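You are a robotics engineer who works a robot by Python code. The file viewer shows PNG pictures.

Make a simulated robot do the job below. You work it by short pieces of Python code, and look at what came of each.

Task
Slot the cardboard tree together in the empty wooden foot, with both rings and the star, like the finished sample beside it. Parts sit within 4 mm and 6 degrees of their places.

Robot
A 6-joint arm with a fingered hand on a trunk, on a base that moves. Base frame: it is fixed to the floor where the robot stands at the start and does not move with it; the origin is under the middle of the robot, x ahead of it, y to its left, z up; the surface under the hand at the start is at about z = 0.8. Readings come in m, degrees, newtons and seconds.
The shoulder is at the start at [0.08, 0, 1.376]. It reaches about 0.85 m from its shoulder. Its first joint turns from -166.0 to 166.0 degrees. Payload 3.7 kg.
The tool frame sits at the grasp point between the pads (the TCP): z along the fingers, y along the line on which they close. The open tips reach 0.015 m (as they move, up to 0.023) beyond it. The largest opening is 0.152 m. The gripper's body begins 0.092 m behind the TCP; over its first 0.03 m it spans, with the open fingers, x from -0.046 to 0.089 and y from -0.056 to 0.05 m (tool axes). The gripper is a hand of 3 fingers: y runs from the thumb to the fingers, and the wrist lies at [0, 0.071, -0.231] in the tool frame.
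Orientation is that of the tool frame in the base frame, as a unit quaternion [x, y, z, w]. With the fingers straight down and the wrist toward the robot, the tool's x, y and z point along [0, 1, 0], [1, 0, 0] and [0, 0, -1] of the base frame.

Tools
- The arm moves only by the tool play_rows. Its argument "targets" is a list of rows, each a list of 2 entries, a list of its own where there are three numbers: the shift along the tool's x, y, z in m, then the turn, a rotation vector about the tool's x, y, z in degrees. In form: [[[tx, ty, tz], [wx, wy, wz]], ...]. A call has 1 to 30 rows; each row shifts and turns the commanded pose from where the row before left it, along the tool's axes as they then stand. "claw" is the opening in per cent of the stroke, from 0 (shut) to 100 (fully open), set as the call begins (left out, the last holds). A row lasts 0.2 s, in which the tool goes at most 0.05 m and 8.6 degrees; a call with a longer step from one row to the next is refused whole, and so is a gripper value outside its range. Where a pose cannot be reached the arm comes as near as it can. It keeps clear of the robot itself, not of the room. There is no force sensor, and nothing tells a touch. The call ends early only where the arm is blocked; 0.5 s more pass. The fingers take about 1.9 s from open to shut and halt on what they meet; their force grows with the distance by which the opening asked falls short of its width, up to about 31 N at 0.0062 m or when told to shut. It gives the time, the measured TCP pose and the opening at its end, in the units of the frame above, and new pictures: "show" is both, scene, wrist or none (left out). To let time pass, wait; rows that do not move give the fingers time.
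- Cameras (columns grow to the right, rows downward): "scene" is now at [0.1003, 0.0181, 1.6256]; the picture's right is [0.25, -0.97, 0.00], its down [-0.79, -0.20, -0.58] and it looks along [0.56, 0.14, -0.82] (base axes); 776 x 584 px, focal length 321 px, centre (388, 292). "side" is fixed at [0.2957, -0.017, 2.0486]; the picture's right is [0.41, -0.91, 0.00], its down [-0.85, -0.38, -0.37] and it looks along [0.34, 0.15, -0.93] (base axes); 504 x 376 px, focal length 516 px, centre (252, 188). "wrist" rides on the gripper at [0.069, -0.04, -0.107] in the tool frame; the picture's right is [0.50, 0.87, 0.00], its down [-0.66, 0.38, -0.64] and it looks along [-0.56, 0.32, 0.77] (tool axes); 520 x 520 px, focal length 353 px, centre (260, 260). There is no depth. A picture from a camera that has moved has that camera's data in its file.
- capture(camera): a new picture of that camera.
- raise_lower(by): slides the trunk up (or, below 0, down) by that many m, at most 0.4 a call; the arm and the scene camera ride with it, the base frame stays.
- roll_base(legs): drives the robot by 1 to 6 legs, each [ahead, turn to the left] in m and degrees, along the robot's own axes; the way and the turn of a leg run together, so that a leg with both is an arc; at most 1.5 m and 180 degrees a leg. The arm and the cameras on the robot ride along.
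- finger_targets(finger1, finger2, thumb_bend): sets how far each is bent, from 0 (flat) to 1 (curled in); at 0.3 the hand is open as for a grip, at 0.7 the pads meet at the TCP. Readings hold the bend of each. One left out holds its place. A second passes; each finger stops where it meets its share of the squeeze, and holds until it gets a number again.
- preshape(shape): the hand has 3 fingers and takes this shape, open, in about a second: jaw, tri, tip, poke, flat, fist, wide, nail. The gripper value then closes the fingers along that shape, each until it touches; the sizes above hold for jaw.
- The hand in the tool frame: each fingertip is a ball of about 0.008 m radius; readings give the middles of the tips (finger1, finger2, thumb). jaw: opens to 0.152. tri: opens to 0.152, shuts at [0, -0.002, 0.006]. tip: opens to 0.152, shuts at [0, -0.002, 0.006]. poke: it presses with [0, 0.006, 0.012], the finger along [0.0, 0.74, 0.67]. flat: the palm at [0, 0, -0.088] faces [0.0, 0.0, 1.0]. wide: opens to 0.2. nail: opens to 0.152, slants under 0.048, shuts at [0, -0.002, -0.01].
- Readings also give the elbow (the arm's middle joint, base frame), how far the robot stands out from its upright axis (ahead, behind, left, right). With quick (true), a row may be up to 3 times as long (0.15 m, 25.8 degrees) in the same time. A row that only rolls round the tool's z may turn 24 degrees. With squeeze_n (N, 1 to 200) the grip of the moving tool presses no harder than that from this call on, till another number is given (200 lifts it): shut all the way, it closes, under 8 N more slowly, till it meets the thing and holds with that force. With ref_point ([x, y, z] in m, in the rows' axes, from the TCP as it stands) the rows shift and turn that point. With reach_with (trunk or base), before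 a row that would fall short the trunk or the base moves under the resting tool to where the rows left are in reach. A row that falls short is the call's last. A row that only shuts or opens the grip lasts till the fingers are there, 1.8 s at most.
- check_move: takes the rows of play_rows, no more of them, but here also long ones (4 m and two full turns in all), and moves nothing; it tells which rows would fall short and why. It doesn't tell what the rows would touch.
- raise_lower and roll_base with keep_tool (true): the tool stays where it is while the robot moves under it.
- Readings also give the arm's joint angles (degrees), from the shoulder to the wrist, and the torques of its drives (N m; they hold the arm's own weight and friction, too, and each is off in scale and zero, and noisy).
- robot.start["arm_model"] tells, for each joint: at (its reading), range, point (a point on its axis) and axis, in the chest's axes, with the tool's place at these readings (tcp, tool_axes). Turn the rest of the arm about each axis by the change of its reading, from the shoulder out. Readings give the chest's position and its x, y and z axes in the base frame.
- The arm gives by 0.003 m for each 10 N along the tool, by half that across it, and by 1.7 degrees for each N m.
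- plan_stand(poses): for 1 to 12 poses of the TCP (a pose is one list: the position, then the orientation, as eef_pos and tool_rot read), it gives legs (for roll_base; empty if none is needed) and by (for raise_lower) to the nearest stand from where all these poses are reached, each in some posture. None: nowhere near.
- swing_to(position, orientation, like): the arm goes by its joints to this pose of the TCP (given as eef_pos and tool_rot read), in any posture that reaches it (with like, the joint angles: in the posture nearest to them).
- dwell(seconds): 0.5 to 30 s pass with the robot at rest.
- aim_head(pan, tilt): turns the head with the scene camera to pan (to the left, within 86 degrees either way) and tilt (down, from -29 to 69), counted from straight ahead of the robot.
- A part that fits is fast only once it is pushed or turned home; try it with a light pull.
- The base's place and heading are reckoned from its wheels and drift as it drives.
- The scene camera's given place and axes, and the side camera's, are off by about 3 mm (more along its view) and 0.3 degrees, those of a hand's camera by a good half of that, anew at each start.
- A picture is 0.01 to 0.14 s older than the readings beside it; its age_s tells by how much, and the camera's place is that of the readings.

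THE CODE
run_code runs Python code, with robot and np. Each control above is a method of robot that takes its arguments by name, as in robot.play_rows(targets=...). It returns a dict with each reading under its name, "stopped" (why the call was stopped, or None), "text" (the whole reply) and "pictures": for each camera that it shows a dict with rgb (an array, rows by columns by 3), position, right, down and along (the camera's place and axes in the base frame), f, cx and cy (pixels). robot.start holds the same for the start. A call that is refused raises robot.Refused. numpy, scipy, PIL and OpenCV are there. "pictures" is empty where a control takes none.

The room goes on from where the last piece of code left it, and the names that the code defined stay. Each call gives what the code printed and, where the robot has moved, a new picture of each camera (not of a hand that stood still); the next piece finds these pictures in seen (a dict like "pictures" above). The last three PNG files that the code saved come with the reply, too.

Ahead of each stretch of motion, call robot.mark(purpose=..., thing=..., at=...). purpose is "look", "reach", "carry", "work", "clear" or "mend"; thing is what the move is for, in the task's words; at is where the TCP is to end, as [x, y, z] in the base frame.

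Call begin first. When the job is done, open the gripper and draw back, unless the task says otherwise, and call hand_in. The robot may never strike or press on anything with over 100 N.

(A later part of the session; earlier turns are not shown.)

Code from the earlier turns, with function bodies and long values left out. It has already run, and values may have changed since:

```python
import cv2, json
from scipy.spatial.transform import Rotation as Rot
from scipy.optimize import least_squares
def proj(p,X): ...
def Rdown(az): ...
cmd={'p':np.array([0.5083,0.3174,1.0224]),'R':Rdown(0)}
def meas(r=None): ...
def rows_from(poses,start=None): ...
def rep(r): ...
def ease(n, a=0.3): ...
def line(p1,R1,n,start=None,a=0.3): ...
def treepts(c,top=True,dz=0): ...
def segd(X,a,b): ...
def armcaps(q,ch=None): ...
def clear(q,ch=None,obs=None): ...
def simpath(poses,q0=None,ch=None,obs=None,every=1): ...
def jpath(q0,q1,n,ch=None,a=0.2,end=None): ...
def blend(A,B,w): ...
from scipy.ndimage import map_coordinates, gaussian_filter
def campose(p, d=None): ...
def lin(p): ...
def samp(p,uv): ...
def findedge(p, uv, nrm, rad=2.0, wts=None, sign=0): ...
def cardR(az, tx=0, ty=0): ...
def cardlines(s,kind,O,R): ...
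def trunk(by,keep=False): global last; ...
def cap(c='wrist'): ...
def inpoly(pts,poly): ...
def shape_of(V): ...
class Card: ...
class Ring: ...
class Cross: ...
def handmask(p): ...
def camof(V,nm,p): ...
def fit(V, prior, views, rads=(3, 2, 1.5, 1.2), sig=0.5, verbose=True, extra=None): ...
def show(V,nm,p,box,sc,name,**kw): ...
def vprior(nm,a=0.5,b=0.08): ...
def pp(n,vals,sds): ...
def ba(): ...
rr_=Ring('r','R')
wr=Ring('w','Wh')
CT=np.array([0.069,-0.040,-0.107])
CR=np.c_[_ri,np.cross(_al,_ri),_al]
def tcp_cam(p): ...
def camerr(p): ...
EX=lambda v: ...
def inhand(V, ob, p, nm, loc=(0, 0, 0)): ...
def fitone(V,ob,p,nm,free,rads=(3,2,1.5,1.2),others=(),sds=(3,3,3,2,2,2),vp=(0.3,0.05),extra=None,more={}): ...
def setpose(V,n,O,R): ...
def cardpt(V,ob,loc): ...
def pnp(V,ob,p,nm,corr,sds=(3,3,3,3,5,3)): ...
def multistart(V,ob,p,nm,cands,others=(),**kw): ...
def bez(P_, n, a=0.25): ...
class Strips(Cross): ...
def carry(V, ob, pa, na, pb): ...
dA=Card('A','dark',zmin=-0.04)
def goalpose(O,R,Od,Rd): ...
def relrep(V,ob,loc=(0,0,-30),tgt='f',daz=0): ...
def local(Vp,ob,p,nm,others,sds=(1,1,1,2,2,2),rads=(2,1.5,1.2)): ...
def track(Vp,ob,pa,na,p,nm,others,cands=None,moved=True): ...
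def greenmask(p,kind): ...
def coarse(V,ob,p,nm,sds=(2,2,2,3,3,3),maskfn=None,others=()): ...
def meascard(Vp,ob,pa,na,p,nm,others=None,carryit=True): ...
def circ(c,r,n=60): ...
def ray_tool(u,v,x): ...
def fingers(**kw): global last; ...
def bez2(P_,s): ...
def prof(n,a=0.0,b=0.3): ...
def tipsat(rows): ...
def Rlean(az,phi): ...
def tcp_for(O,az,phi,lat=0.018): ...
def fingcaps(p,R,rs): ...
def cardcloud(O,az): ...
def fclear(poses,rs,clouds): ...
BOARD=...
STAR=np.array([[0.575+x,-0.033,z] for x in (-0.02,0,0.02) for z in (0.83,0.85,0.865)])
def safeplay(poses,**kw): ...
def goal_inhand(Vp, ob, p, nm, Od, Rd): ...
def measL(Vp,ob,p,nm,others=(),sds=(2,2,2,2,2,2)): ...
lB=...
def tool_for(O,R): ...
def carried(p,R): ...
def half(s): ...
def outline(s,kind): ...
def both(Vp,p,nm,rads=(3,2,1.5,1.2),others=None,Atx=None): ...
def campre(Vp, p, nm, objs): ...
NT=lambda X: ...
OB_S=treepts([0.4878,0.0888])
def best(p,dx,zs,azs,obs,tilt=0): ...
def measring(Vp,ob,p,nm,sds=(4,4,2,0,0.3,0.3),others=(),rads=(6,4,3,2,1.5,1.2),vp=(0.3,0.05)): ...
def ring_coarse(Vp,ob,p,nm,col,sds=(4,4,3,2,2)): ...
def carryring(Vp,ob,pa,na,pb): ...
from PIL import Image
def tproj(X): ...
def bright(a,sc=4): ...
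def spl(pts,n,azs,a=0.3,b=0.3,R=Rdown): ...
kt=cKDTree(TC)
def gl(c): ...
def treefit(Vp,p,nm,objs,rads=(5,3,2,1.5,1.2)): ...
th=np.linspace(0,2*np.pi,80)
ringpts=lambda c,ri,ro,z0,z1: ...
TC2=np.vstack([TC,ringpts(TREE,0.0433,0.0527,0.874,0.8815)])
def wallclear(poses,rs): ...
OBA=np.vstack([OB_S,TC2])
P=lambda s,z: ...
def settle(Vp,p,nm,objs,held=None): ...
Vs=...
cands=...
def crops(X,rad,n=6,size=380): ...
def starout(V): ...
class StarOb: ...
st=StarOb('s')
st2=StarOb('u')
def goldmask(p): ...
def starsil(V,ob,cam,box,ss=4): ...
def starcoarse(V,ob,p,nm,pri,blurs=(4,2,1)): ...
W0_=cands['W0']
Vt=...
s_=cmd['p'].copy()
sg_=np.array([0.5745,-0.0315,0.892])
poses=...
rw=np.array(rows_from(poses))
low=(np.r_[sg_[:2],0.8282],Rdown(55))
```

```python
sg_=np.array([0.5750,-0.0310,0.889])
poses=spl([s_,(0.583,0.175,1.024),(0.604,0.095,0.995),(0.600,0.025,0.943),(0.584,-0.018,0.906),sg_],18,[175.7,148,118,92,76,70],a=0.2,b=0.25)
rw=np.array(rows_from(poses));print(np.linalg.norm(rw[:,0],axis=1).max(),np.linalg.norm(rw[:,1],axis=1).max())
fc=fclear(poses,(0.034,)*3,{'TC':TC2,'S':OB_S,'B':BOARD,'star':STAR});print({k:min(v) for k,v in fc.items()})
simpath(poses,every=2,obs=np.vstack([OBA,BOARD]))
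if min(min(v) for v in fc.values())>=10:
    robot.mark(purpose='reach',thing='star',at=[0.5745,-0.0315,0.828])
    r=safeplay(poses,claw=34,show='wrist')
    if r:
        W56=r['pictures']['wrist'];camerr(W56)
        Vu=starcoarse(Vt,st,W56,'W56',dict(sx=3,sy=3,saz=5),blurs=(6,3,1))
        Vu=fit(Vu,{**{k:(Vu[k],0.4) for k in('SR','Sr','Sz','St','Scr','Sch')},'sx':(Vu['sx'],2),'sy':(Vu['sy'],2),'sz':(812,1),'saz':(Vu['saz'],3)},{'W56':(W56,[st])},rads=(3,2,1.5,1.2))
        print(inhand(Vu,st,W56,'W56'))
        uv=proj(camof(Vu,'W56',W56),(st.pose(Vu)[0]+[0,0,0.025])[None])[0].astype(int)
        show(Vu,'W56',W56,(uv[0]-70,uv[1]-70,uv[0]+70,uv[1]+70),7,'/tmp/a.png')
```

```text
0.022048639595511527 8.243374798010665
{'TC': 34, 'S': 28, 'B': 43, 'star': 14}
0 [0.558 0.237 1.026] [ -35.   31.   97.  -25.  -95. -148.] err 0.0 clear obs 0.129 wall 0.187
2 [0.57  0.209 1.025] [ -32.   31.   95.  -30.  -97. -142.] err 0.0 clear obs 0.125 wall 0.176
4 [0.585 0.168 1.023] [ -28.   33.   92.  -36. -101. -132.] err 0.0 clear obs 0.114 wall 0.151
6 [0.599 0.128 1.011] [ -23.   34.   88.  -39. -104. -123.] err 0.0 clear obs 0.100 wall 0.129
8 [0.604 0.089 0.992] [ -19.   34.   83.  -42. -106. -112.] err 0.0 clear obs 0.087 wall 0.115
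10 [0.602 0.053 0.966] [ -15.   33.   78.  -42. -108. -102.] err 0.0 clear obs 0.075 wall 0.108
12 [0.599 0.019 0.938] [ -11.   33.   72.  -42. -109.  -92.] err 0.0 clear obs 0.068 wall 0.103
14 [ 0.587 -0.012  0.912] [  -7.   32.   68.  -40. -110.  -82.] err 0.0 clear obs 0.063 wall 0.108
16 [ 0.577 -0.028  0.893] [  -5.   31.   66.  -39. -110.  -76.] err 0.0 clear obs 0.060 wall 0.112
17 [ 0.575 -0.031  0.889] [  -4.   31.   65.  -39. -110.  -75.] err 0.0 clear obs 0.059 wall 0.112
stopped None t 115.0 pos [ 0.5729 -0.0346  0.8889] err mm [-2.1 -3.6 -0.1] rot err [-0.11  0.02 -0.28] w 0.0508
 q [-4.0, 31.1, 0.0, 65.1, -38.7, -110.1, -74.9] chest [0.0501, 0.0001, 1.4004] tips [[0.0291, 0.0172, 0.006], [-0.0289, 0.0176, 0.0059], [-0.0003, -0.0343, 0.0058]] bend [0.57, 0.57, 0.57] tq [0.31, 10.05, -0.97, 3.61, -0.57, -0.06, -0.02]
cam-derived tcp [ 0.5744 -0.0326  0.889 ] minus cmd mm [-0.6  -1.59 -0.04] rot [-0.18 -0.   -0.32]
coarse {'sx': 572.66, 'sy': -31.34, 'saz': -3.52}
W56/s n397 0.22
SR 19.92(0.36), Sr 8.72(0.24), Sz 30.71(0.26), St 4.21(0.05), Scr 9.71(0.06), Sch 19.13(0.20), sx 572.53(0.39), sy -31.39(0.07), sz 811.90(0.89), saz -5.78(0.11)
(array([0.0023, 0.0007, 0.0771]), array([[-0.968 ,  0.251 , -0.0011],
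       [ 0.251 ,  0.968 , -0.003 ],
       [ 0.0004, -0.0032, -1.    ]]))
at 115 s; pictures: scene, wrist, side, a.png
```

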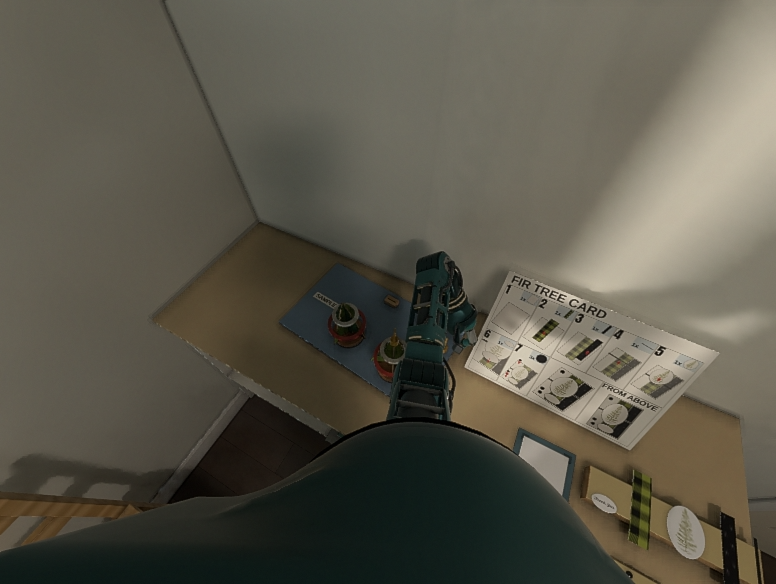

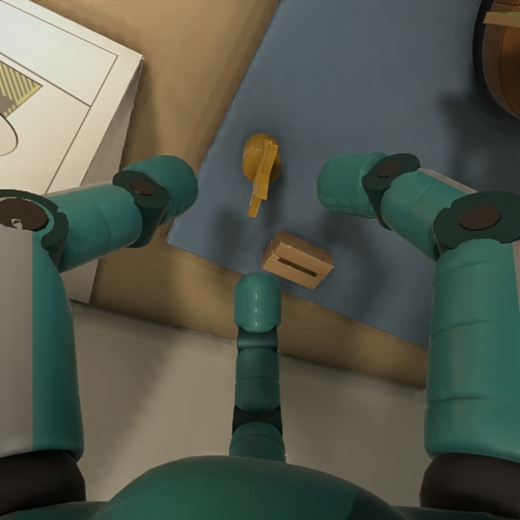

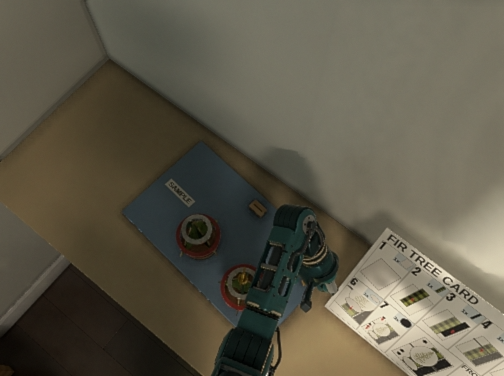

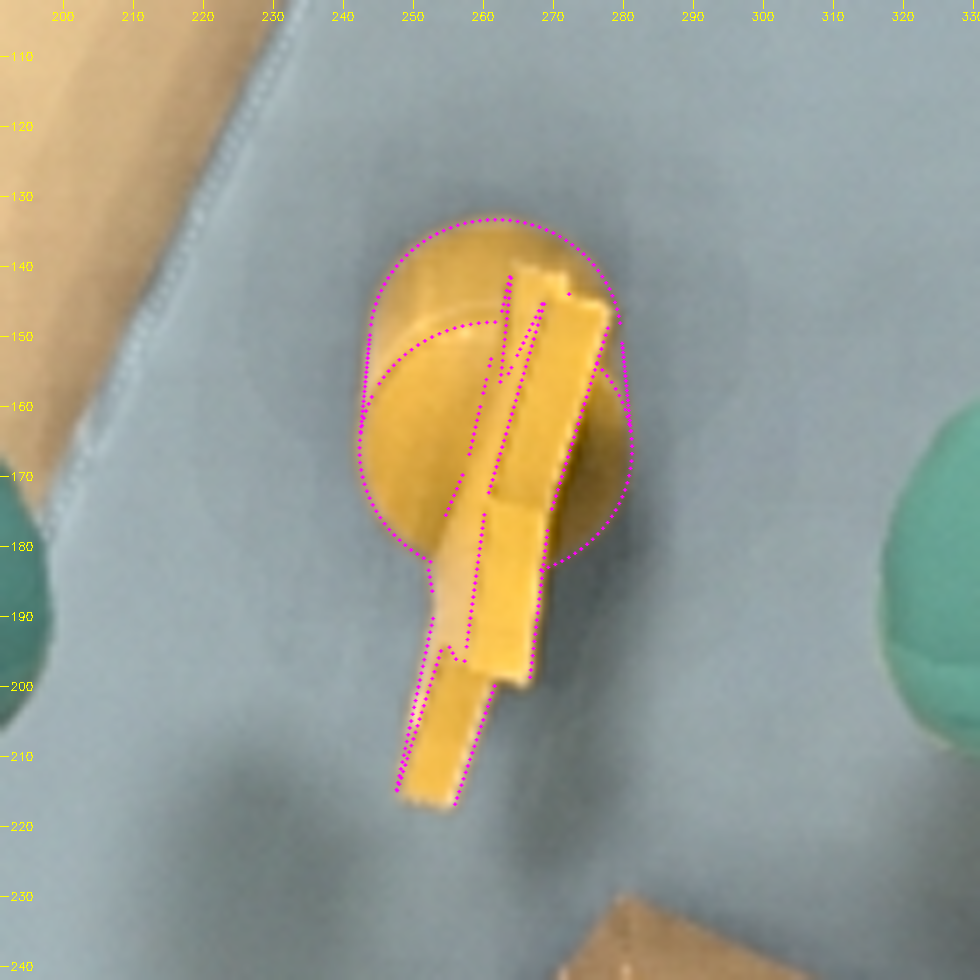

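```python
_loc=StarOb.loc;_keys=StarOb.keys
def loc2(s,V,key):
    ty,i,f,sg=key;L=_loc(s,V,key);o=starout(V)
    return np.where((ty==3)[:,None],np.c_[o[i,0],f*V['St']/2000,o[i,1]],L)
def keys2(s,V,cam):
    key=_keys(s,V,cam);K=np.array([(3,i,f,0) for i in range(10) for f in np.linspace(-0.65,0.65,10)])
    k2=(K[:,0].astype(int),K[:,1].astype(int),K[:,2],K[:,3]);ok=~s.hides(V,s.pts(V,k2),cam['position'])
    return tuple(np.r_[a,b[ok]] for a,b in zip(key,k2))
StarOb.loc=loc2;StarOb.keys=keys2
Vu=fit(Vu,{**{k:(Vt[k],0.4) for k in('SR','Sr','Sz','St','Scr','Sch')},'sx':(Vu['sx'],2),'sy':(Vu['sy'],2),'sz':(812,0.7),'saz':(Vu['saz'],3)},{'W56':(W56,[st])},rads=(2,1.5,1.2))
a,Rs=inhand(Vu,st,W56,'W56');s_=cmd['p'].copy();R=cmd['R']
ax=R@Rs[:,0];al=np.degrees(np.arctan2(ax[1],ax[0]))+60;print(a*1000,al)
Rg=Rdown(al);goal=s_+R@np.r_[a[:2],0]-Rg@[0.00115,-0.00067,0];goal[2]=s_[2]-(a[2]-0.016);print(goal)
f_=prof(9,0.25,0.5)
poses=[(np.r_[s_[:2]+(goal[:2]-s_[:2])*min(1,(k+1)/3),s_[2]+(goal[2]-s_[2])*f],Rdown(70+(al-70)*min(1,f*1.25))) for k,f in enumerate(f_)]
O_,R_=st.pose(Vu);o=starout(Vu);STAR2=np.array([O_+R_@[q[0],y,q[1]] for q in np.vstack([o,(o+np.roll(o,1,0))/2]) for y in(-0.002,0.002)])
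print(fclear(poses,(0.034,)*3,{'S':OB_S,'B':BOARD,'star':STAR2}));simpath(poses,every=2,obs=np.vstack([OBA,BOARD]))
robot.mark(purpose='reach',thing='star',at=goal.tolist())
r=safeplay(poses,show='wrist')
if r:
    W57=r['pictures']['wrist'];camerr(W57)
    Vv=starcoarse(Vu,st,W57,'W57',dict(sx=3,sy=3,saz=1),blurs=(6,3,1))
    Vv=fit(Vv,{'sx':(Vv['sx'],2),'sy':(Vv['sy'],2),'sz':(812,1.5),'saz':(Vv['saz'],1),**{k:(Vu[k],0.2) for k in('SR','Sr','Sz','St','Scr','Sch')}},{'W57':(W57,[st])},rads=(4,3,2,1.5,1.2))
    print(inhand(Vv,st,W57,'W57'))
    show(Vv,'W57',W57,(160,150,360,350),5,'/tmp/a.png')
```

```text
W56/s n448 0.22
SR 20.08(0.09), Sr 8.89(0.20), Sz 30.29(0.18), St 4.22(0.04), Scr 9.71(0.05), Sch 19.21(0.20), sx 572.51(0.29), sy -31.35(0.06), sz 811.84(0.65), saz -5.79(0.10)
[ 2.2901  0.7341 77.1153] 54.53225566381678
[ 0.5744 -0.0296  0.8279]
{'S': [40, 37, 36, 35, 29, 24, 21, 20, 20], 'B': [43, 42, 40, 39, 37, 36, 34, 32, 31], 'star': [25, 19, 12, 8, 7, 11, 13, 14, 14]}
0 [ 0.575 -0.031  0.886] [  -4.   31.   64.  -38. -110.  -73.] err 0.0 clear obs 0.057 wall 0.111
2 [ 0.574 -0.03   0.869] [  -4.   33.   57.  -36. -109.  -66.] err 0.0 clear obs 0.052 wall 0.105
4 [ 0.574 -0.03   0.85 ] [  -4.   35.   49.  -33. -107.  -57.] err 0.0 clear obs 0.049 wall 0.098
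6 [ 0.574 -0.03   0.835] [  -3.   38.   41.  -31. -104.  -52.] err 0.0 clear obs 0.047 wall 0.094
8 [ 0.574 -0.03   0.828] [  -3.   39.   37.  -31. -102.  -51.] err 0.0 clear obs 0.045 wall 0.094
stopped None t 117.1 pos [ 0.5746 -0.0327  0.8284] err mm [ 0.2 -3.1  0.5] rot err [-0.33  0.1  -0.03] w 0.0508
 q [-3.0, 38.8, 0.0, 37.0, -31.2, -101.6, -50.8] chest [0.0503, 0.0003, 1.4004] tips [[0.0291, 0.0172, 0.006], [-0.0289, 0.0176, 0.0059], [-0.0003, -0.0343, 0.0058]] bend [0.57, 0.57, 0.57] tq [0.53, 11.18, -1.02, 3.33, -0.57, -0.45, -0.04]
cam-derived tcp [ 0.5743 -0.0315  0.8271] minus cmd mm [-0.17 -1.81 -0.83] rot [-0.27  0.13  0.  ]
coarse {'sx': 572.67, 'sy': -31.48, 'saz': -7.13}
W57/s n421 0.19
sx 573.75(0.40), sy -31.29(0.05), sz 809.82(0.61), saz -6.46(0.11), SR 20.36(0.11), Sr 8.90(0.20), Sz 30.06(0.14), St 3.88(0.04), Scr 9.91(0.06), Sch 18.93(0.11)
(array([ 0.0005, -0.0001,  0.0172]), array([[-0.8746,  0.4849, -0.0008],
       [ 0.4849,  0.8746, -0.0052],
       [-0.0018, -0.0049, -1.    ]]))
at 117 s; pictures: scene, wrist, side, a.png
```

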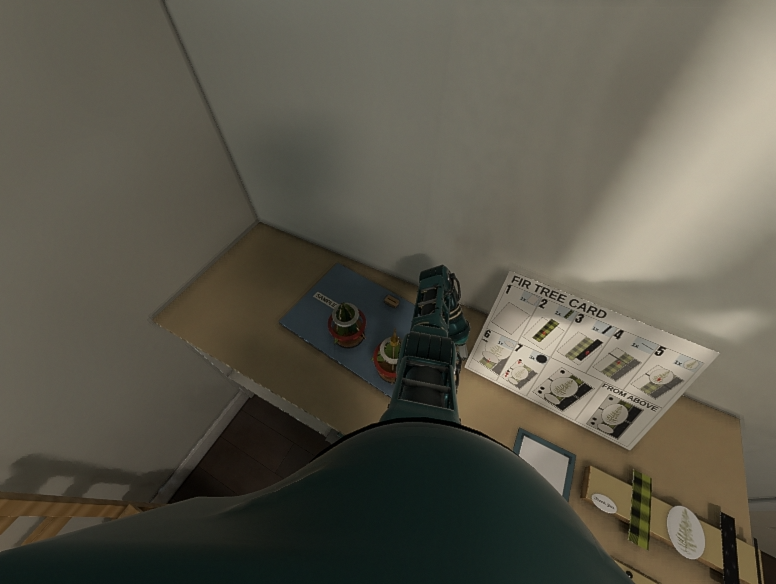

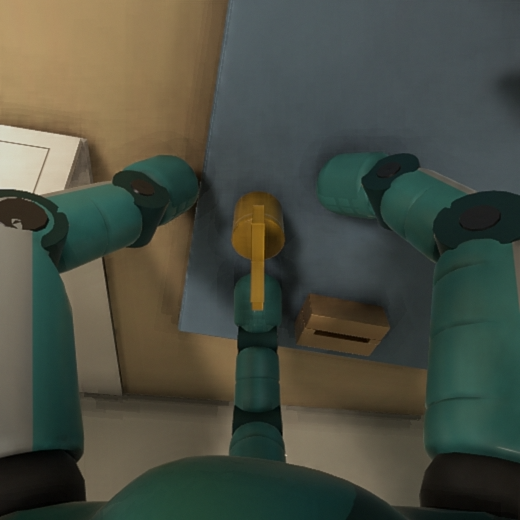

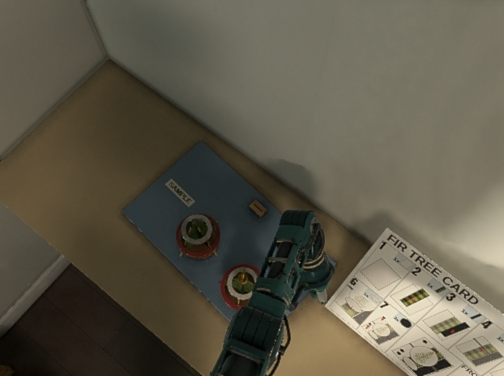

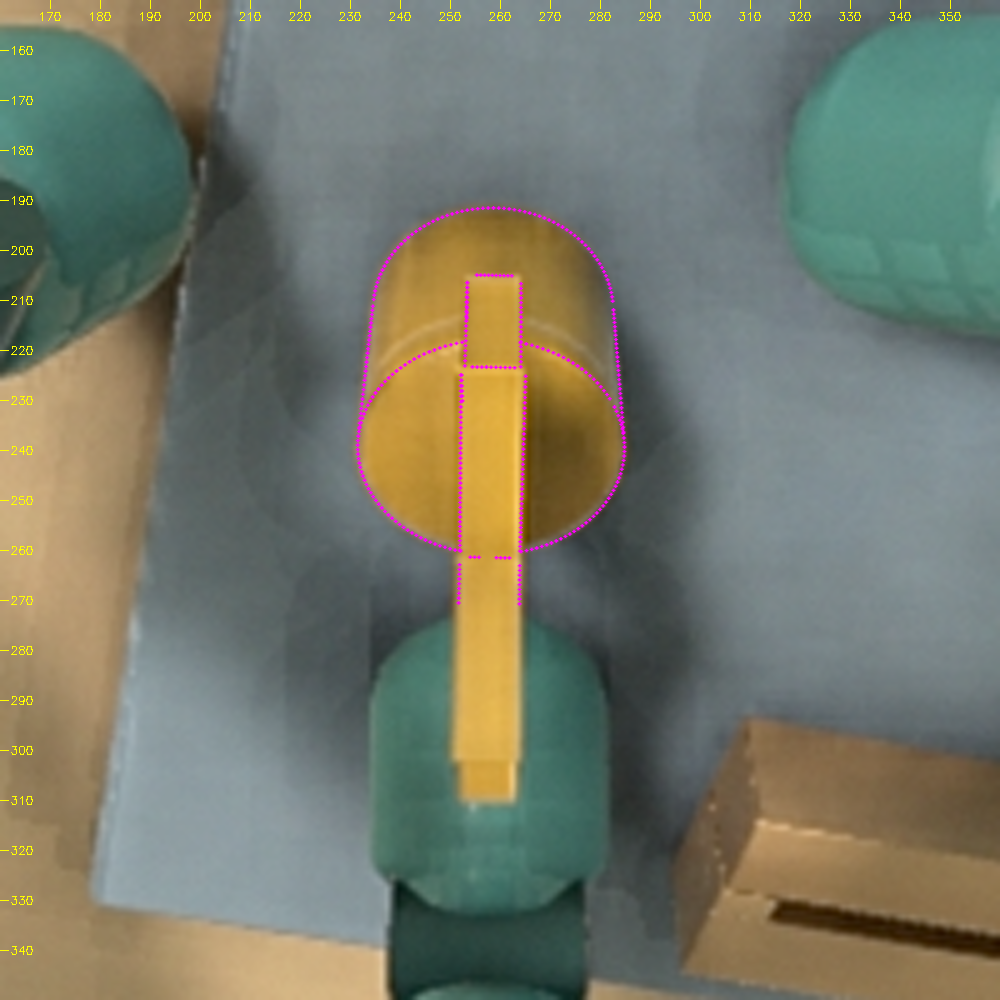

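```python
def tightmask(p):
    im=cv2.GaussianBlur(p['rgb'],(0,0),1).astype(np.float32);r,g,b=im[...,0],im[...,1],im[...,2]
    m=((g>1.3*r)&(b>1.15*r)&(g>b*0.98)&(b>0.8*g)).astype(np.uint8);m=cv2.morphologyEx(m,cv2.MORPH_OPEN,np.ones((5,5),np.uint8))
    m=cv2.dilate(m,np.ones((7,7),np.uint8));gm=cv2.dilate(goldmask(p).astype(np.uint8),np.ones((5,5),np.uint8))
    p.pop('hm',None);hm=handmask(p).copy();hm[gm>0]=0;p['hm']=hm
tightmask(W57)
shp=('SR','Sr','Sz','St','Scr','Sch')
Vv=fit(Vv,{'sx':(572.7,2),'sy':(-31.3,2),'sz':(812,0.7),'saz':(-6,1),**{k:(Vu[k],0.5) for k in shp},**vprior('W56',0.7,0.08),**vprior('W57',0.7,0.08)},{'W56':(W56,[st]),'W57':(W57,[st])},rads=(2,1.5,1.2))
HS0,RS0=inhand(Vv,st,W57,'W57');print(HS0*1000,RS0.round(3))
robot.mark(purpose='reach',thing='star',at=cmd['p'].tolist())
r=safeplay([(cmd['p'],cmd['R'])]*5,claw=6,squeeze_n=4,show='wrist')
W58=r['pictures']['wrist'];tightmask(W58)
def measstar(Vp,pa,na,pb,nb,sds=(1.5,1.5,0.4,4,3,3)):
    Vn=carry(Vp,st,pa,na,pb)
    Vn=starcoarse(Vn,st,pb,nb,dict(zip(['sx','sy','sz','saz','stx','sty'],np.minimum(sds,2))),blurs=(3,1))
    Vc_=carry(Vp,st,pa,na,pb)
    Vn=fit(Vn,pp('s',[Vc_['s'+k] for k in['x','y','z','az','tx','ty']],sds),{nb:(pb,[st])},rads=(3,2,1.5,1.2))
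    a,R_=inhand(Vn,st,pb,nb);print('base in hand',a*1000,'up',R_[:,2],'plate az in tool',np.degrees(np.arctan2(R_[1,0],R_[0,0])));return Vn
Vw=measstar(Vv,W57,'W57',W58,'W58')
show(Vw,'W58',W58,(160,150,360,350),5,'/tmp/a.png')
```

```text
W56/s n449 0.31 | W57/s n534 0.18
sx 572.93(0.61), sy -31.14(0.49), sz 811.51(0.63), saz -5.83(0.09), SR 20.14(0.10), Sr 8.97(0.22), Sz 29.76(0.16), St 4.09(0.03), Scr 9.83(0.05), Sch 18.75(0.12)
[ 1.0665 -0.4036 16.218 ] [[-0.869  0.494  0.001]
 [ 0.494  0.869 -0.004]
 [-0.003 -0.003 -1.   ]]
stopped None t 119.1 pos [ 0.5746 -0.0328  0.8287] err mm [ 0.2 -3.2  0.8] rot err [-0.33  0.1  -0.03] w 0.0147
 q [-3.0, 38.8, 0.0, 37.1, -31.2, -101.7, -50.8] chest [0.0502, 0.0003, 1.4004] tips [[0.0139, 0.0079, 0.0064], [-0.0136, 0.0077, 0.0059], [-0.0004, -0.0152, 0.0064]] bend [0.66, 0.66, 0.66] tq [0.14, 11.5, -0.75, 3.66, -0.56, -0.38, -0.02]
coarse {'sx': 574.81, 'sy': -31.51, 'sz': 811.01, 'saz': -5.06, 'stx': -0.32, 'sty': -5.55}
W58/s n557 0.15
sx 573.78(0.09), sy -31.16(0.03), sz 811.90(0.12), saz -4.95(0.06), stx 0.19(0.05), sty -3.38(0.09)
base in hand [ 0.5965  0.165  15.3897] up [ 0.048  -0.0378 -0.9981] plate az in tool 149.51643618361223
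at 119 s; pictures: scene, wrist, side, a.png
```

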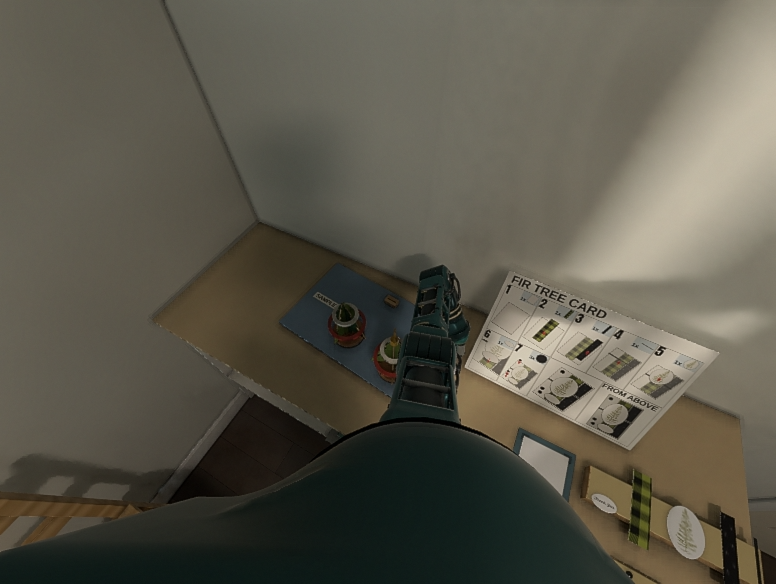

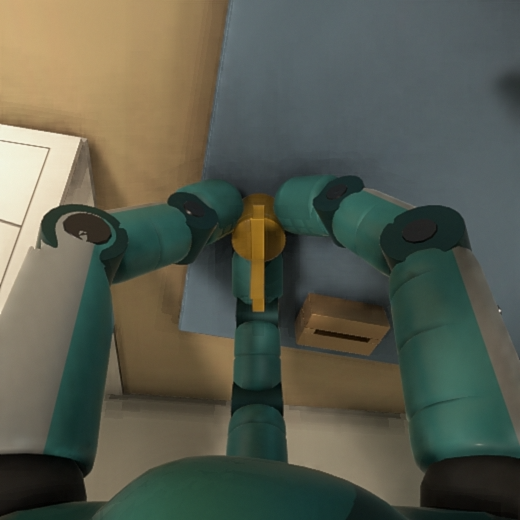

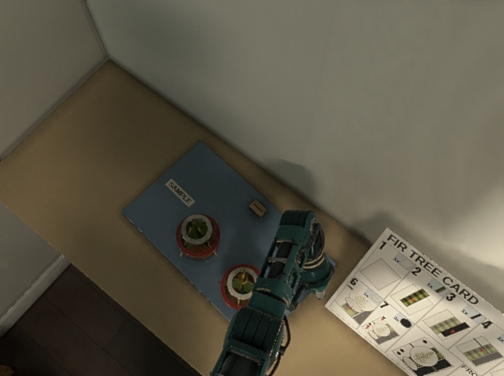

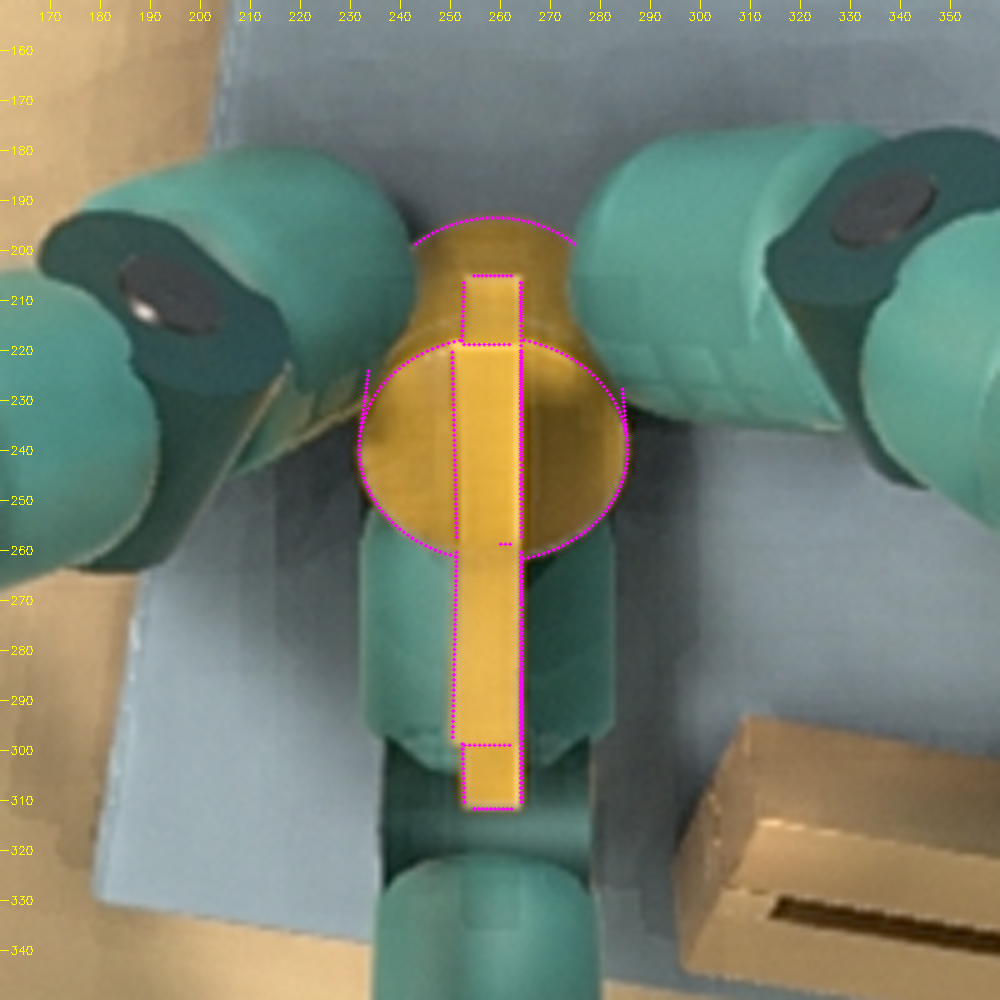

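```python
s_=cmd['p'].copy();goal=s_+[0.001,0.001,0.022]
robot.mark(purpose='carry',thing='star',at=[0.5535,0.2416,0.978])
r=safeplay(line(goal,Rdown(58),4),show='wrist')
W59=r['pictures']['wrist'];tightmask(W59)
Vx=measstar(Vw,W58,'W58',W59,'W59',sds=(1.5,1.5,1,4,4,4))
show(Vx,'W59',W59,(160,150,360,350),5,'/tmp/a.png')
```

```text
stopped None t 120.4 pos [ 0.5731 -0.0325  0.8517] err mm [-2.3 -3.9  1.8] rot err [-0.25 -0.05 -0.05] w 0.0147
 q [-3.5, 35.6, 0.0, 48.5, -33.4, -106.9, -57.8] chest [0.0501, 0.0003, 1.4004] tips [[0.0139, 0.0079, 0.0064], [-0.0136, 0.0077, 0.0059], [-0.0004, -0.0152, 0.0064]] bend [0.66, 0.66, 0.66] tq [0.35, 11.48, -0.96, 3.51, -0.72, -0.44, -0.19]
coarse {'sx': 576.54, 'sy': -30.4, 'sz': 832.76, 'saz': -1.65, 'stx': -0.01, 'sty': -4.98}
W59/s n553 0.18
sx 574.17(0.11), sy -30.27(0.03), sz 835.31(0.14), saz -1.47(0.06), stx 0.22(0.05), sty -3.37(0.10)
base in hand [ 0.692   0.1091 15.3547] up [ 0.0458 -0.0362 -0.9983] plate az in tool 149.50147318830884
at 120 s; pictures: scene, wrist, side, a.png
```

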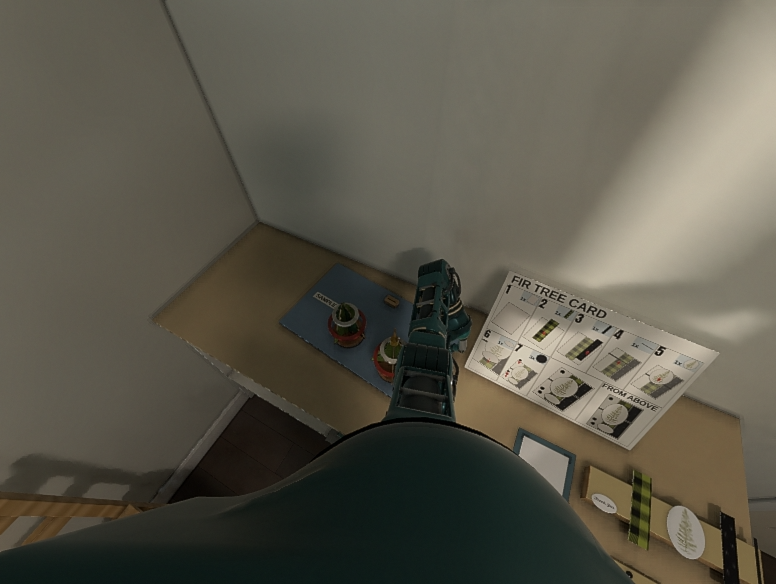

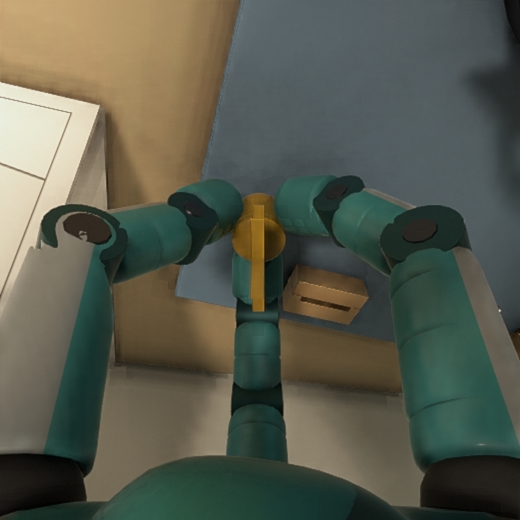

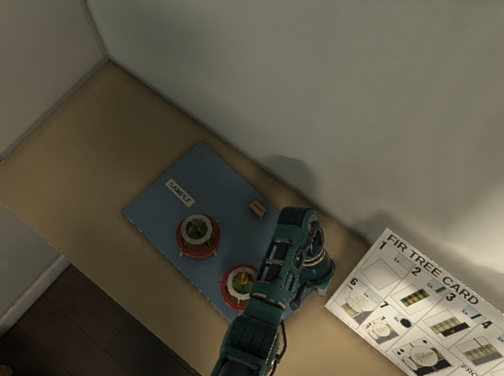

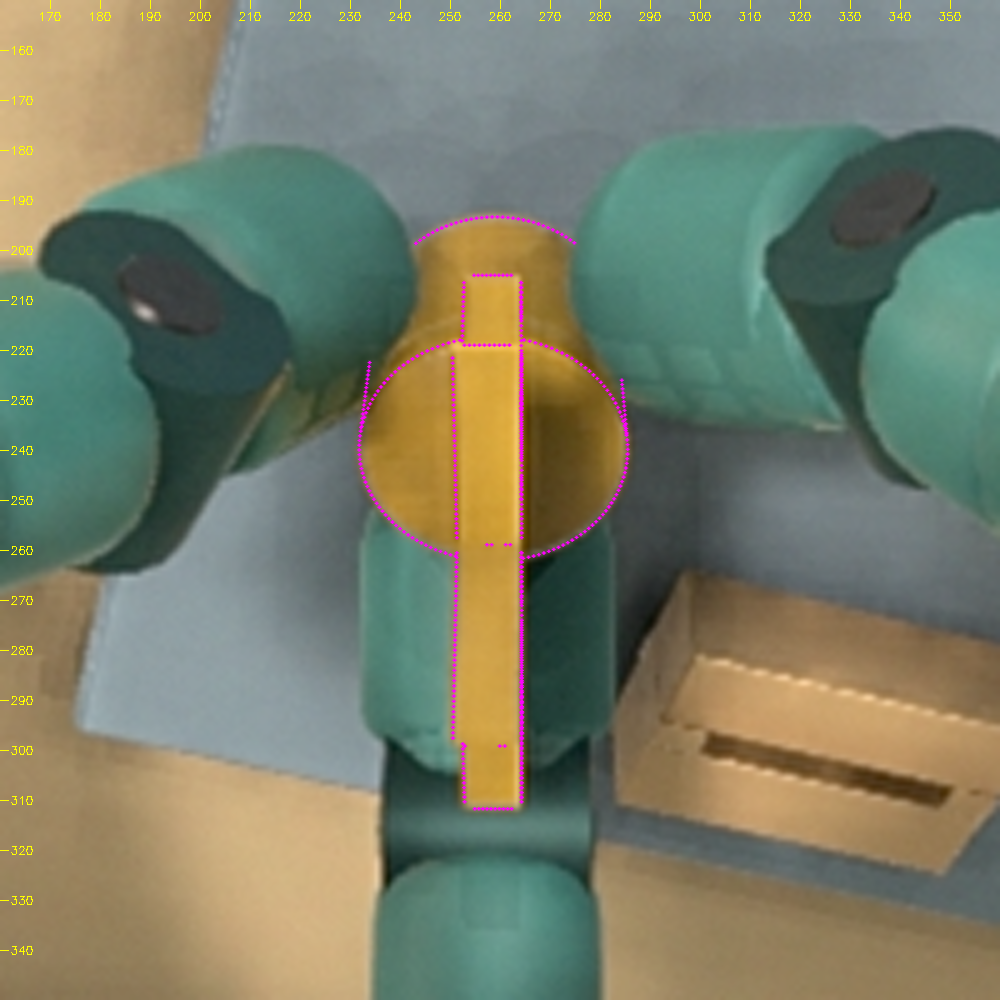

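```python
HS,RS=inhand(Vx,st,W59,'W59')
Rg=cardR(70.7)@RS.T;pg=np.array([0.5534,0.2418,0.9865])-Rg@HS+[0.0008,0.0015,0]
azg=np.degrees(np.arctan2(Rg[1,1],Rg[0,1]));tilt=Rot.from_matrix(Rdown(azg).T@Rg).as_rotvec();print(pg,azg,np.degrees(tilt))
Rf=lambda az:Rdown(az)@Rot.from_rotvec(tilt*np.clip((az-100)/(azg-100),0,1)).as_matrix()
s_=cmd['p'].copy()
poses=spl([s_,(0.584,-0.018,0.895),(0.602,0.025,0.943),(0.608,0.095,0.985),(0.588,0.175,1.012),(0.560,0.230,1.013),pg],19,[58,72,92,112,125,azg-0.3,azg],a=0.2,b=0.3,R=Rf)
rw=np.array(rows_from(poses));print(np.linalg.norm(rw[:,0],axis=1).max(),np.linalg.norm(rw[:,1],axis=1).max())
fc=fclear(poses,(0.016,)*3,{'TC':TC2,'S':OB_S,'B':BOARD});print(fc)
CB=np.array([HS+RS@[0.01*np.cos(t),0.01*np.sin(t),0] for t in th]);print([int(1000*kt.query(p+CB@R.T)[0].min()) for p,R in poses])
simpath(poses,every=2,obs=np.vstack([OBA,BOARD]))
if min(min(v) for v in fc.values())>=8:
    robot.mark(purpose='carry',thing='star',at=[float(pg[0]),float(pg[1]),0.978])
    r=safeplay(poses,show='wrist')
    if r: W60=r['pictures']['wrist'];camerr(W60);tightmask(W60);Image.fromarray(bright(W60['rgb'][20:350,120:400],3.5)).save('/tmp/a.png')
```

```text
[0.555  0.2445 1.0018] 130.23594377633992 [2.0742 2.6293 0.0476]
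0.02349835180658079 7.467804294922771
{'TC': [160, 162, 164, 166, 164, 160, 151, 141, 133, 124, 107, 89, 69, 49, 32, 23, 21, 16, 13], 'S': [39, 47, 47, 52, 59, 51, 43, 40, 42, 49, 57, 67, 78, 89, 100, 110, 119, 124, 126], 'B': [46, 49, 54, 61, 73, 89, 108, 130, 153, 177, 202, 226, 250, 274, 296, 313, 325, 331, 334]}
[205, 203, 200, 195, 188, 180, 170, 157, 142, 129, 113, 95, 75, 54, 35, 24, 20, 15, 11]
0 [ 0.576 -0.028  0.856] [  -4.   35.   51.  -34. -108.  -60.] err 0.0 clear obs 0.050 wall 0.099
2 [ 0.582 -0.021  0.887] [  -5.   33.   61.  -38. -110.  -72.] err 0.0 clear obs 0.057 wall 0.106
4 [0.595 0.003 0.924] [  -9.   33.   69.  -41. -109.  -86.] err 0.0 clear obs 0.066 wall 0.103
6 [0.604 0.039 0.953] [ -13.   34.   74.  -42. -108.  -97.] err 0.0 clear obs 0.072 wall 0.103
8 [0.608 0.079 0.977] [ -18.   35.   77.  -43. -107. -105.] err 0.0 clear obs 0.082 wall 0.108
10 [0.605 0.122 0.997] [ -23.   37.   78.  -44. -107. -111.] err 0.0 clear obs 0.097 wall 0.121
12 [0.592 0.164 1.011] [ -29.   38.   79.  -44. -108. -114.] err 0.0 clear obs 0.117 wall 0.144
14 [0.573 0.206 1.013] [ -34.   38.   79.  -45. -109. -113.] err 0.0 clear obs 0.119 wall 0.173
16 [0.559 0.234 1.012] [ -38.   38.   78.  -45. -110. -112.] err 0.0 clear obs 0.115 wall 0.193
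18 [0.555 0.245 1.002] [ -39.   38.   76.  -45. -109. -109.] err 0.0 clear obs 0.105 wall 0.199
stopped None t 124.6 pos [0.5542 0.2404 1.0013] err mm [-0.8 -4.1 -0.5] rot err [-0.12  0.27 -0.43] w 0.0146
 q [-38.8, 38.4, 0.0, 75.6, -45.2, -109.0, -109.4] chest [0.0502, 0.0006, 1.4004] tips [[0.0139, 0.0079, 0.0064], [-0.0136, 0.0077, 0.0059], [-0.0004, -0.0152, 0.0064]] bend [0.66, 0.66, 0.66] tq [0.4, 11.71, -0.93, 4.25, -0.59, 0.41, 0.01]
cam-derived tcp [0.556  0.2427 1.0014] minus cmd mm [ 1.   -1.87 -0.36] rot [-0.29  0.18 -0.42]
at 125 s; pictures: scene, wrist, side, a.png
```

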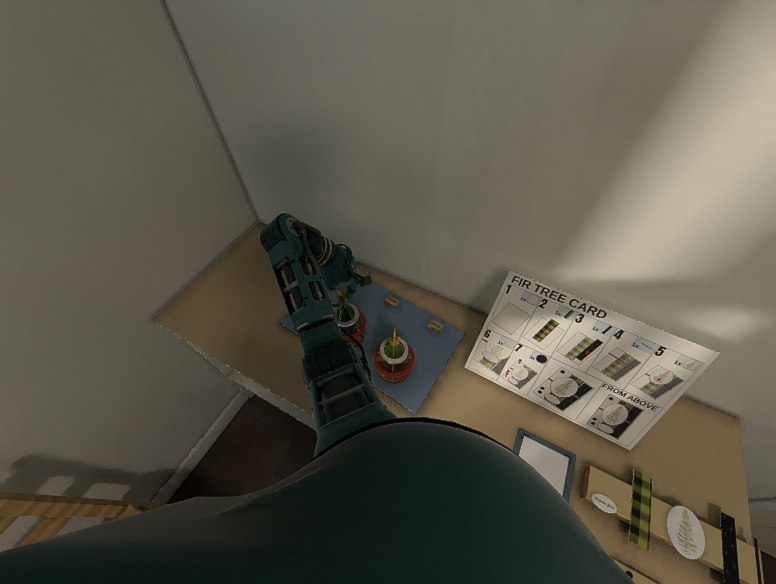

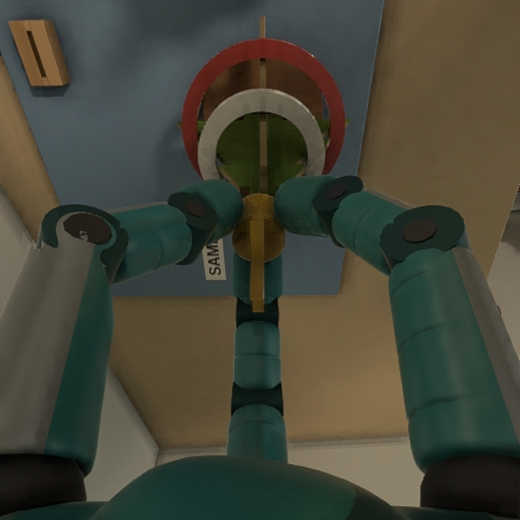

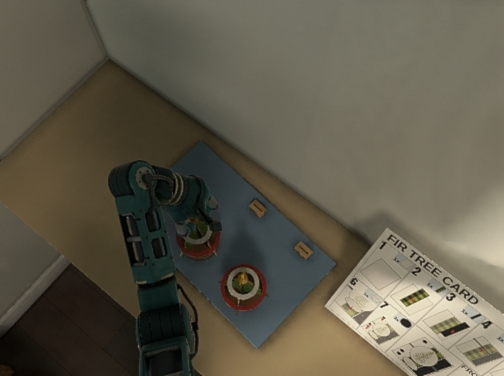

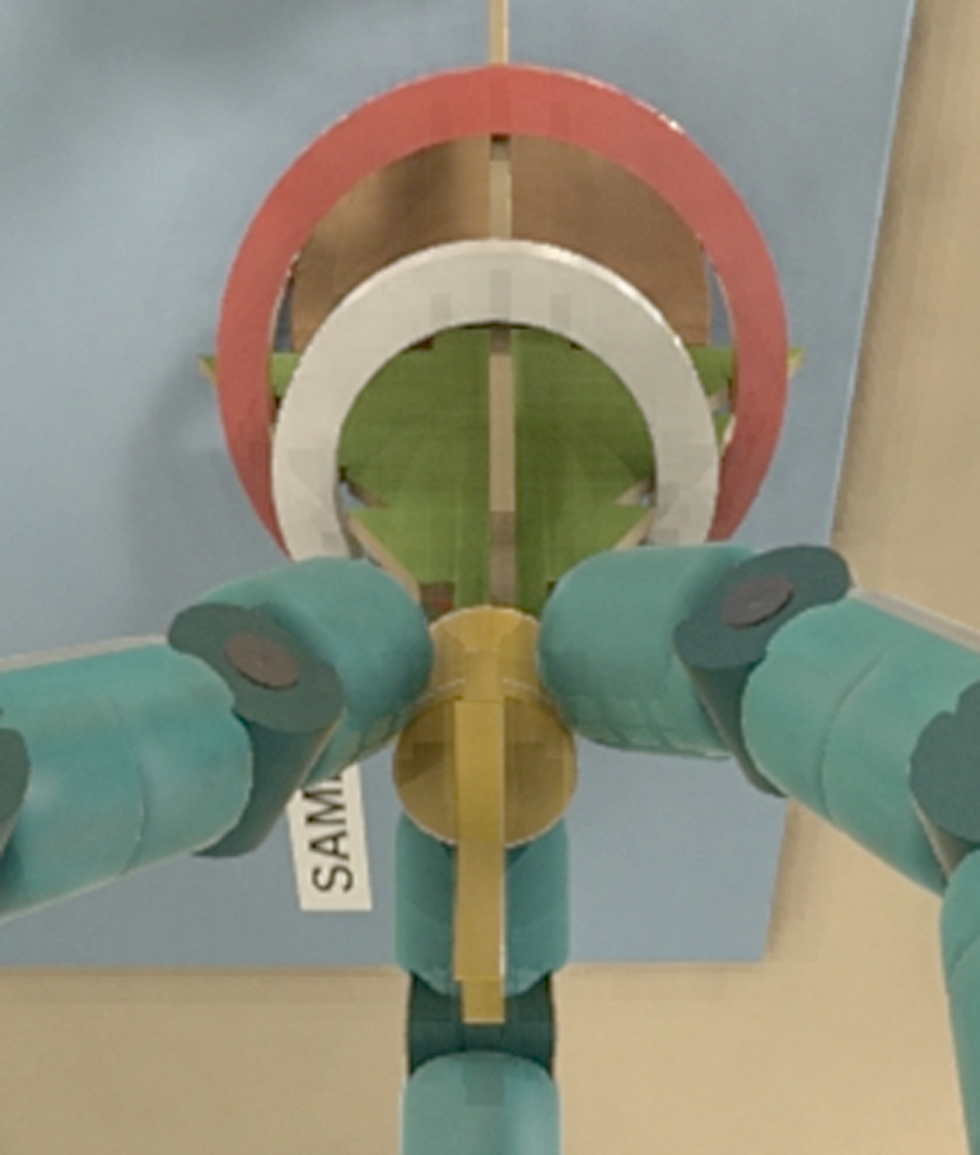

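```python
Vy=measstar(Vx,W59,'W59',W60,'W60',sds=(1,1,0.4,2,2,2))
HS2,RS2=inhand(Vy,st,W60,'W60')
W60t={k:v for k,v in W60.items() if k!='hm'};hm=handmask(W60t).copy();cv2.circle(hm,(258,225),36,1,-1);W60t['hm']=hm
Vz=dict(Vy);Vz.update({k:v for k,v in Vs.items() if k[0] in 'ABrw' and '_' not in k});Vz['rz']=881.3;Vz['wz']=925.55
Vz=settle(Vz,W60t,'W60',[rr_,wr,dA,lB],st)
Vz=treefit(Vz,W60t,'W60',[rr_,wr],rads=(2,1.5,1.2));print('white',wr.pose(Vz)[0]*1000,'red',rr_.pose(Vz)[0]*1000)
def toolpose(V,nm,p):
    c=camof(V,nm,p);Rc=np.c_[c['right'],c['down'],c['along']];g=np.array([V.get('m%d'%i,0) for i in range(6)])
    Rm_=CR@Rot.from_rotvec(np.radians(g[3:])).as_matrix();tm_=CT+CR@g[:3]/1000;Rt_=Rc@Rm_.T;return c['position']-Rt_@tm_,Rt_
pt_,Rt_=toolpose(Vz,'W60',W60t);Ob=pt_+Rt_@HS2;Rb=Rt_@RS2
peg=(cardpt(Vz,dA,(0,0,124))+cardpt(Vz,lB,(0,0,124)))/2
print('star base',Ob*1000,'up',Rb[:,2],'az',np.degrees(np.arctan2(Rb[1,0],Rb[0,0])),'peg top',peg*1000,'diff',(peg-Ob)*1000)
show(Vz,'W60',W60t,(160,10,360,230),5,'/tmp/a.png')
```

```text
coarse {'sx': 555.43, 'sy': 242.24, 'sz': 983.36, 'saz': 69.51, 'stx': 0.51, 'sty': 2.96}
W60/s n471 0.25
sx 555.12(0.05), sy 241.27(0.09), sz 986.28(0.14), saz 70.32(0.07), stx 0.16(0.07), sty 1.23(0.10)
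base in hand [ 0.7765  0.0542 15.2298] up [ 0.0316 -0.0296 -0.9991] plate az in tool 149.44761567906679
W60/B n116 0.22 | W60/A n232 0.12 | W60/f n15 0.22 | W60/r n165 0.18 | W60/w n108 0.14
Bx 553.91(0.23), By 241.51(0.41), Bz 851.91(0.23), Baz 160.70(0.16), Btx 0.07(0.12), Bty 0.09(0.13), Ax 554.15(0.20), Ay 241.39(0.33), Az 851.90(0.21), Aaz 70.09(0.18), Atx -0.33(0.11), Aty 0.03(0.26), rx 553.63(0.20), ry 241.76(0.40), rz 879.70(0.46), rtx 1.27(0.46), rty -0.40(0.35), wx 554.72(0.23), wy 241.56(0.41), wz 925.13(0.48), wtx -0.10(0.71), wty -0.17(0.44)
22 [553.96 241.5  873.9 ]
42 [553.9  241.54 893.9 ]
66 [553.82 241.59 917.9 ]
110 [553.68 241.69 961.9 ]
124 [553.64 241.72 975.9 ]
white [554.7212 241.5573 925.1263] red [553.6347 241.7578 879.7038]
star base [555.4235 241.3903 986.0151] up [0.0098 0.0194 0.9998] az 70.3262856506753 peg top [553.6395 241.716  975.9007] diff [ -1.7841   0.3257 -10.1144]
at 125 s; pictures: a.png
```

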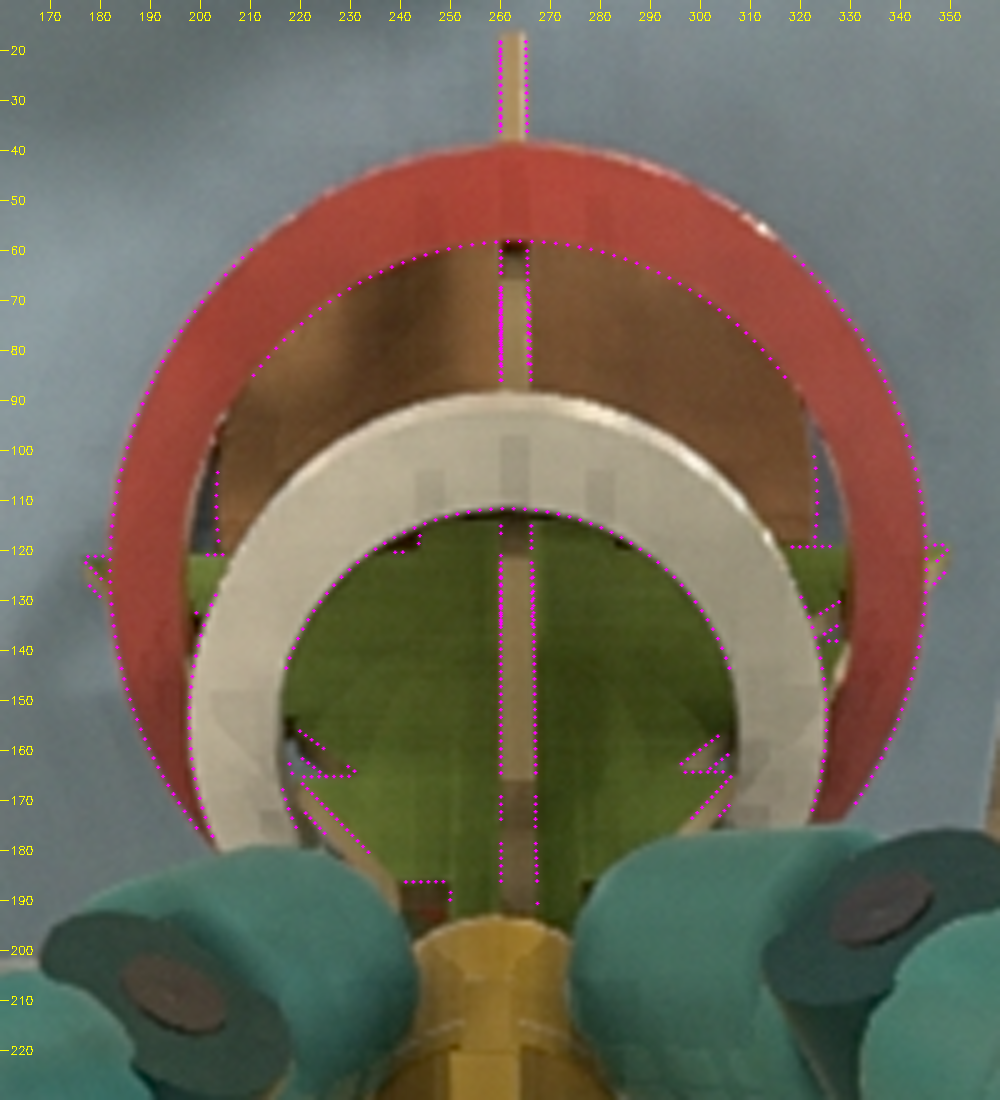

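```python
s_=cmd['p'].copy();R=cmd['R'];goal=s_+[-0.0016,0.0003,-0.0220]
poses=[(np.r_[s_[:2]+(goal[:2]-s_[:2])*min(1,(k+1)/2),s_[2]+(goal[2]-s_[2])*f],R) for k,f in enumerate(prof(8,0.25,0.3))]
robot.mark(purpose='carry',thing='star',at=goal.tolist())
r=safeplay(poses,show='wrist');W61=r['pictures']['wrist'];camerr(W61);tightmask(W61)
Va1=measstar(Vy,W60,'W60',W61,'W61',sds=(1,1,0.6,2,2,2));HS3,RS3=inhand(Va1,st,W61,'W61')
def treestar(Vp,p,nm,HS_,RS_):
    pt={k:v for k,v in p.items() if k!='hm'};hm=handmask(pt).copy();cv2.circle(hm,(258,225),36,1,-1);pt['hm']=hm
    Vn=settle(Vp,pt,nm,[rr_,wr,dA,lB]);Vn=treefit(Vn,pt,nm,[rr_,wr],rads=(2,1.5,1.2))
    pt_,Rt_=toolpose(Vn,nm,pt);Ob=pt_+Rt_@HS_;Rb=Rt_@RS_;sh=(cardpt(Vn,dA,(0,0,110))+cardpt(Vn,lB,(0,0,110)))/2
    print('white',wr.pose(Vn)[0]*1000,'red',rr_.pose(Vn)[0]*1000)
    print('star base',Ob*1000,'up',Rb[:,2],'az',np.degrees(np.arctan2(Rb[1,0],Rb[0,0])),'base minus shoulder',(Ob-sh)*1000)
    return Vn,pt
Vb1,W61t=treestar(Vz,W61,'W61',HS3,RS3)
show(Vb1,'W61',W61t,(150,10,370,330),4,'/tmp/a.png')
```

```text
stopped None t 126.7 pos [0.5515 0.2404 0.9802] err mm [-1.9 -4.4  0.4] rot err [-0.12  0.27 -0.43] w 0.0147
 q [-39.0, 37.0, 0.0, 73.3, -44.4, -106.5, -106.5] chest [0.0501, 0.0004, 1.4004] tips [[0.0139, 0.0079, 0.0064], [-0.0136, 0.0077, 0.0059], [-0.0004, -0.0152, 0.0064]] bend [0.66, 0.66, 0.66] tq [0.22, 11.31, -0.84, 3.78, -0.79, 0.21, -0.06]
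cam-derived tcp [0.5516 0.2439 0.9798] minus cmd mm [-1.74 -0.97 -0.03] rot [-0.13  0.31 -0.44]
coarse {'sx': 550.24, 'sy': 244.48, 'sz': 961.38, 'saz': 73.7, 'stx': 4.72, 'sty': 1.5}
W61/s n502 0.30
sx 550.65(0.05), sy 242.36(0.09), sz 965.03(0.15), saz 70.23(0.06), stx 0.39(0.07), sty 1.19(0.15)
base in hand [ 0.9605 -0.0224 14.8193] up [ 0.0301 -0.0298 -0.9991] plate az in tool 149.5211675540036
W61/B n51 0.54 | W61/A n238 0.22 | W61/f n19 0.34 | W61/r n168 0.19 | W61/w n159 0.28
Bx 553.74(0.22), By 241.94(0.41), Bz 851.91(0.23), Baz 160.90(0.17), Btx 1.24(0.28), Bty -0.28(0.21), Ax 554.16(0.20), Ay 241.92(0.33), Az 851.89(0.21), Aaz 70.13(0.19), Atx -0.11(0.11), Aty 1.17(0.35), rx 553.28(0.19), ry 241.78(0.38), rz 881.16(0.46), rtx 1.33(0.46), rty -0.53(0.31), wx 554.34(0.23), wy 241.54(0.39), wz 925.69(0.54), wtx -0.69(0.46), wty -0.06(0.51)
22 [554.13 242.36 873.89]
42 [554.3  242.74 893.89]
66 [554.51 243.21 917.88]
110 [554.88 244.06 961.87]
124 [554.99 244.33 975.87]
white [554.342  241.5449 925.6943] red [553.2809 241.7827 881.1556]
star base [552.6105 241.5725 965.1826] up [0.0121 0.0176 0.9998] az 70.21032334476533 base minus shoulder [-2.2652 -2.4873  3.3092]
at 127 s; pictures: scene, wrist, side, a.png
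```

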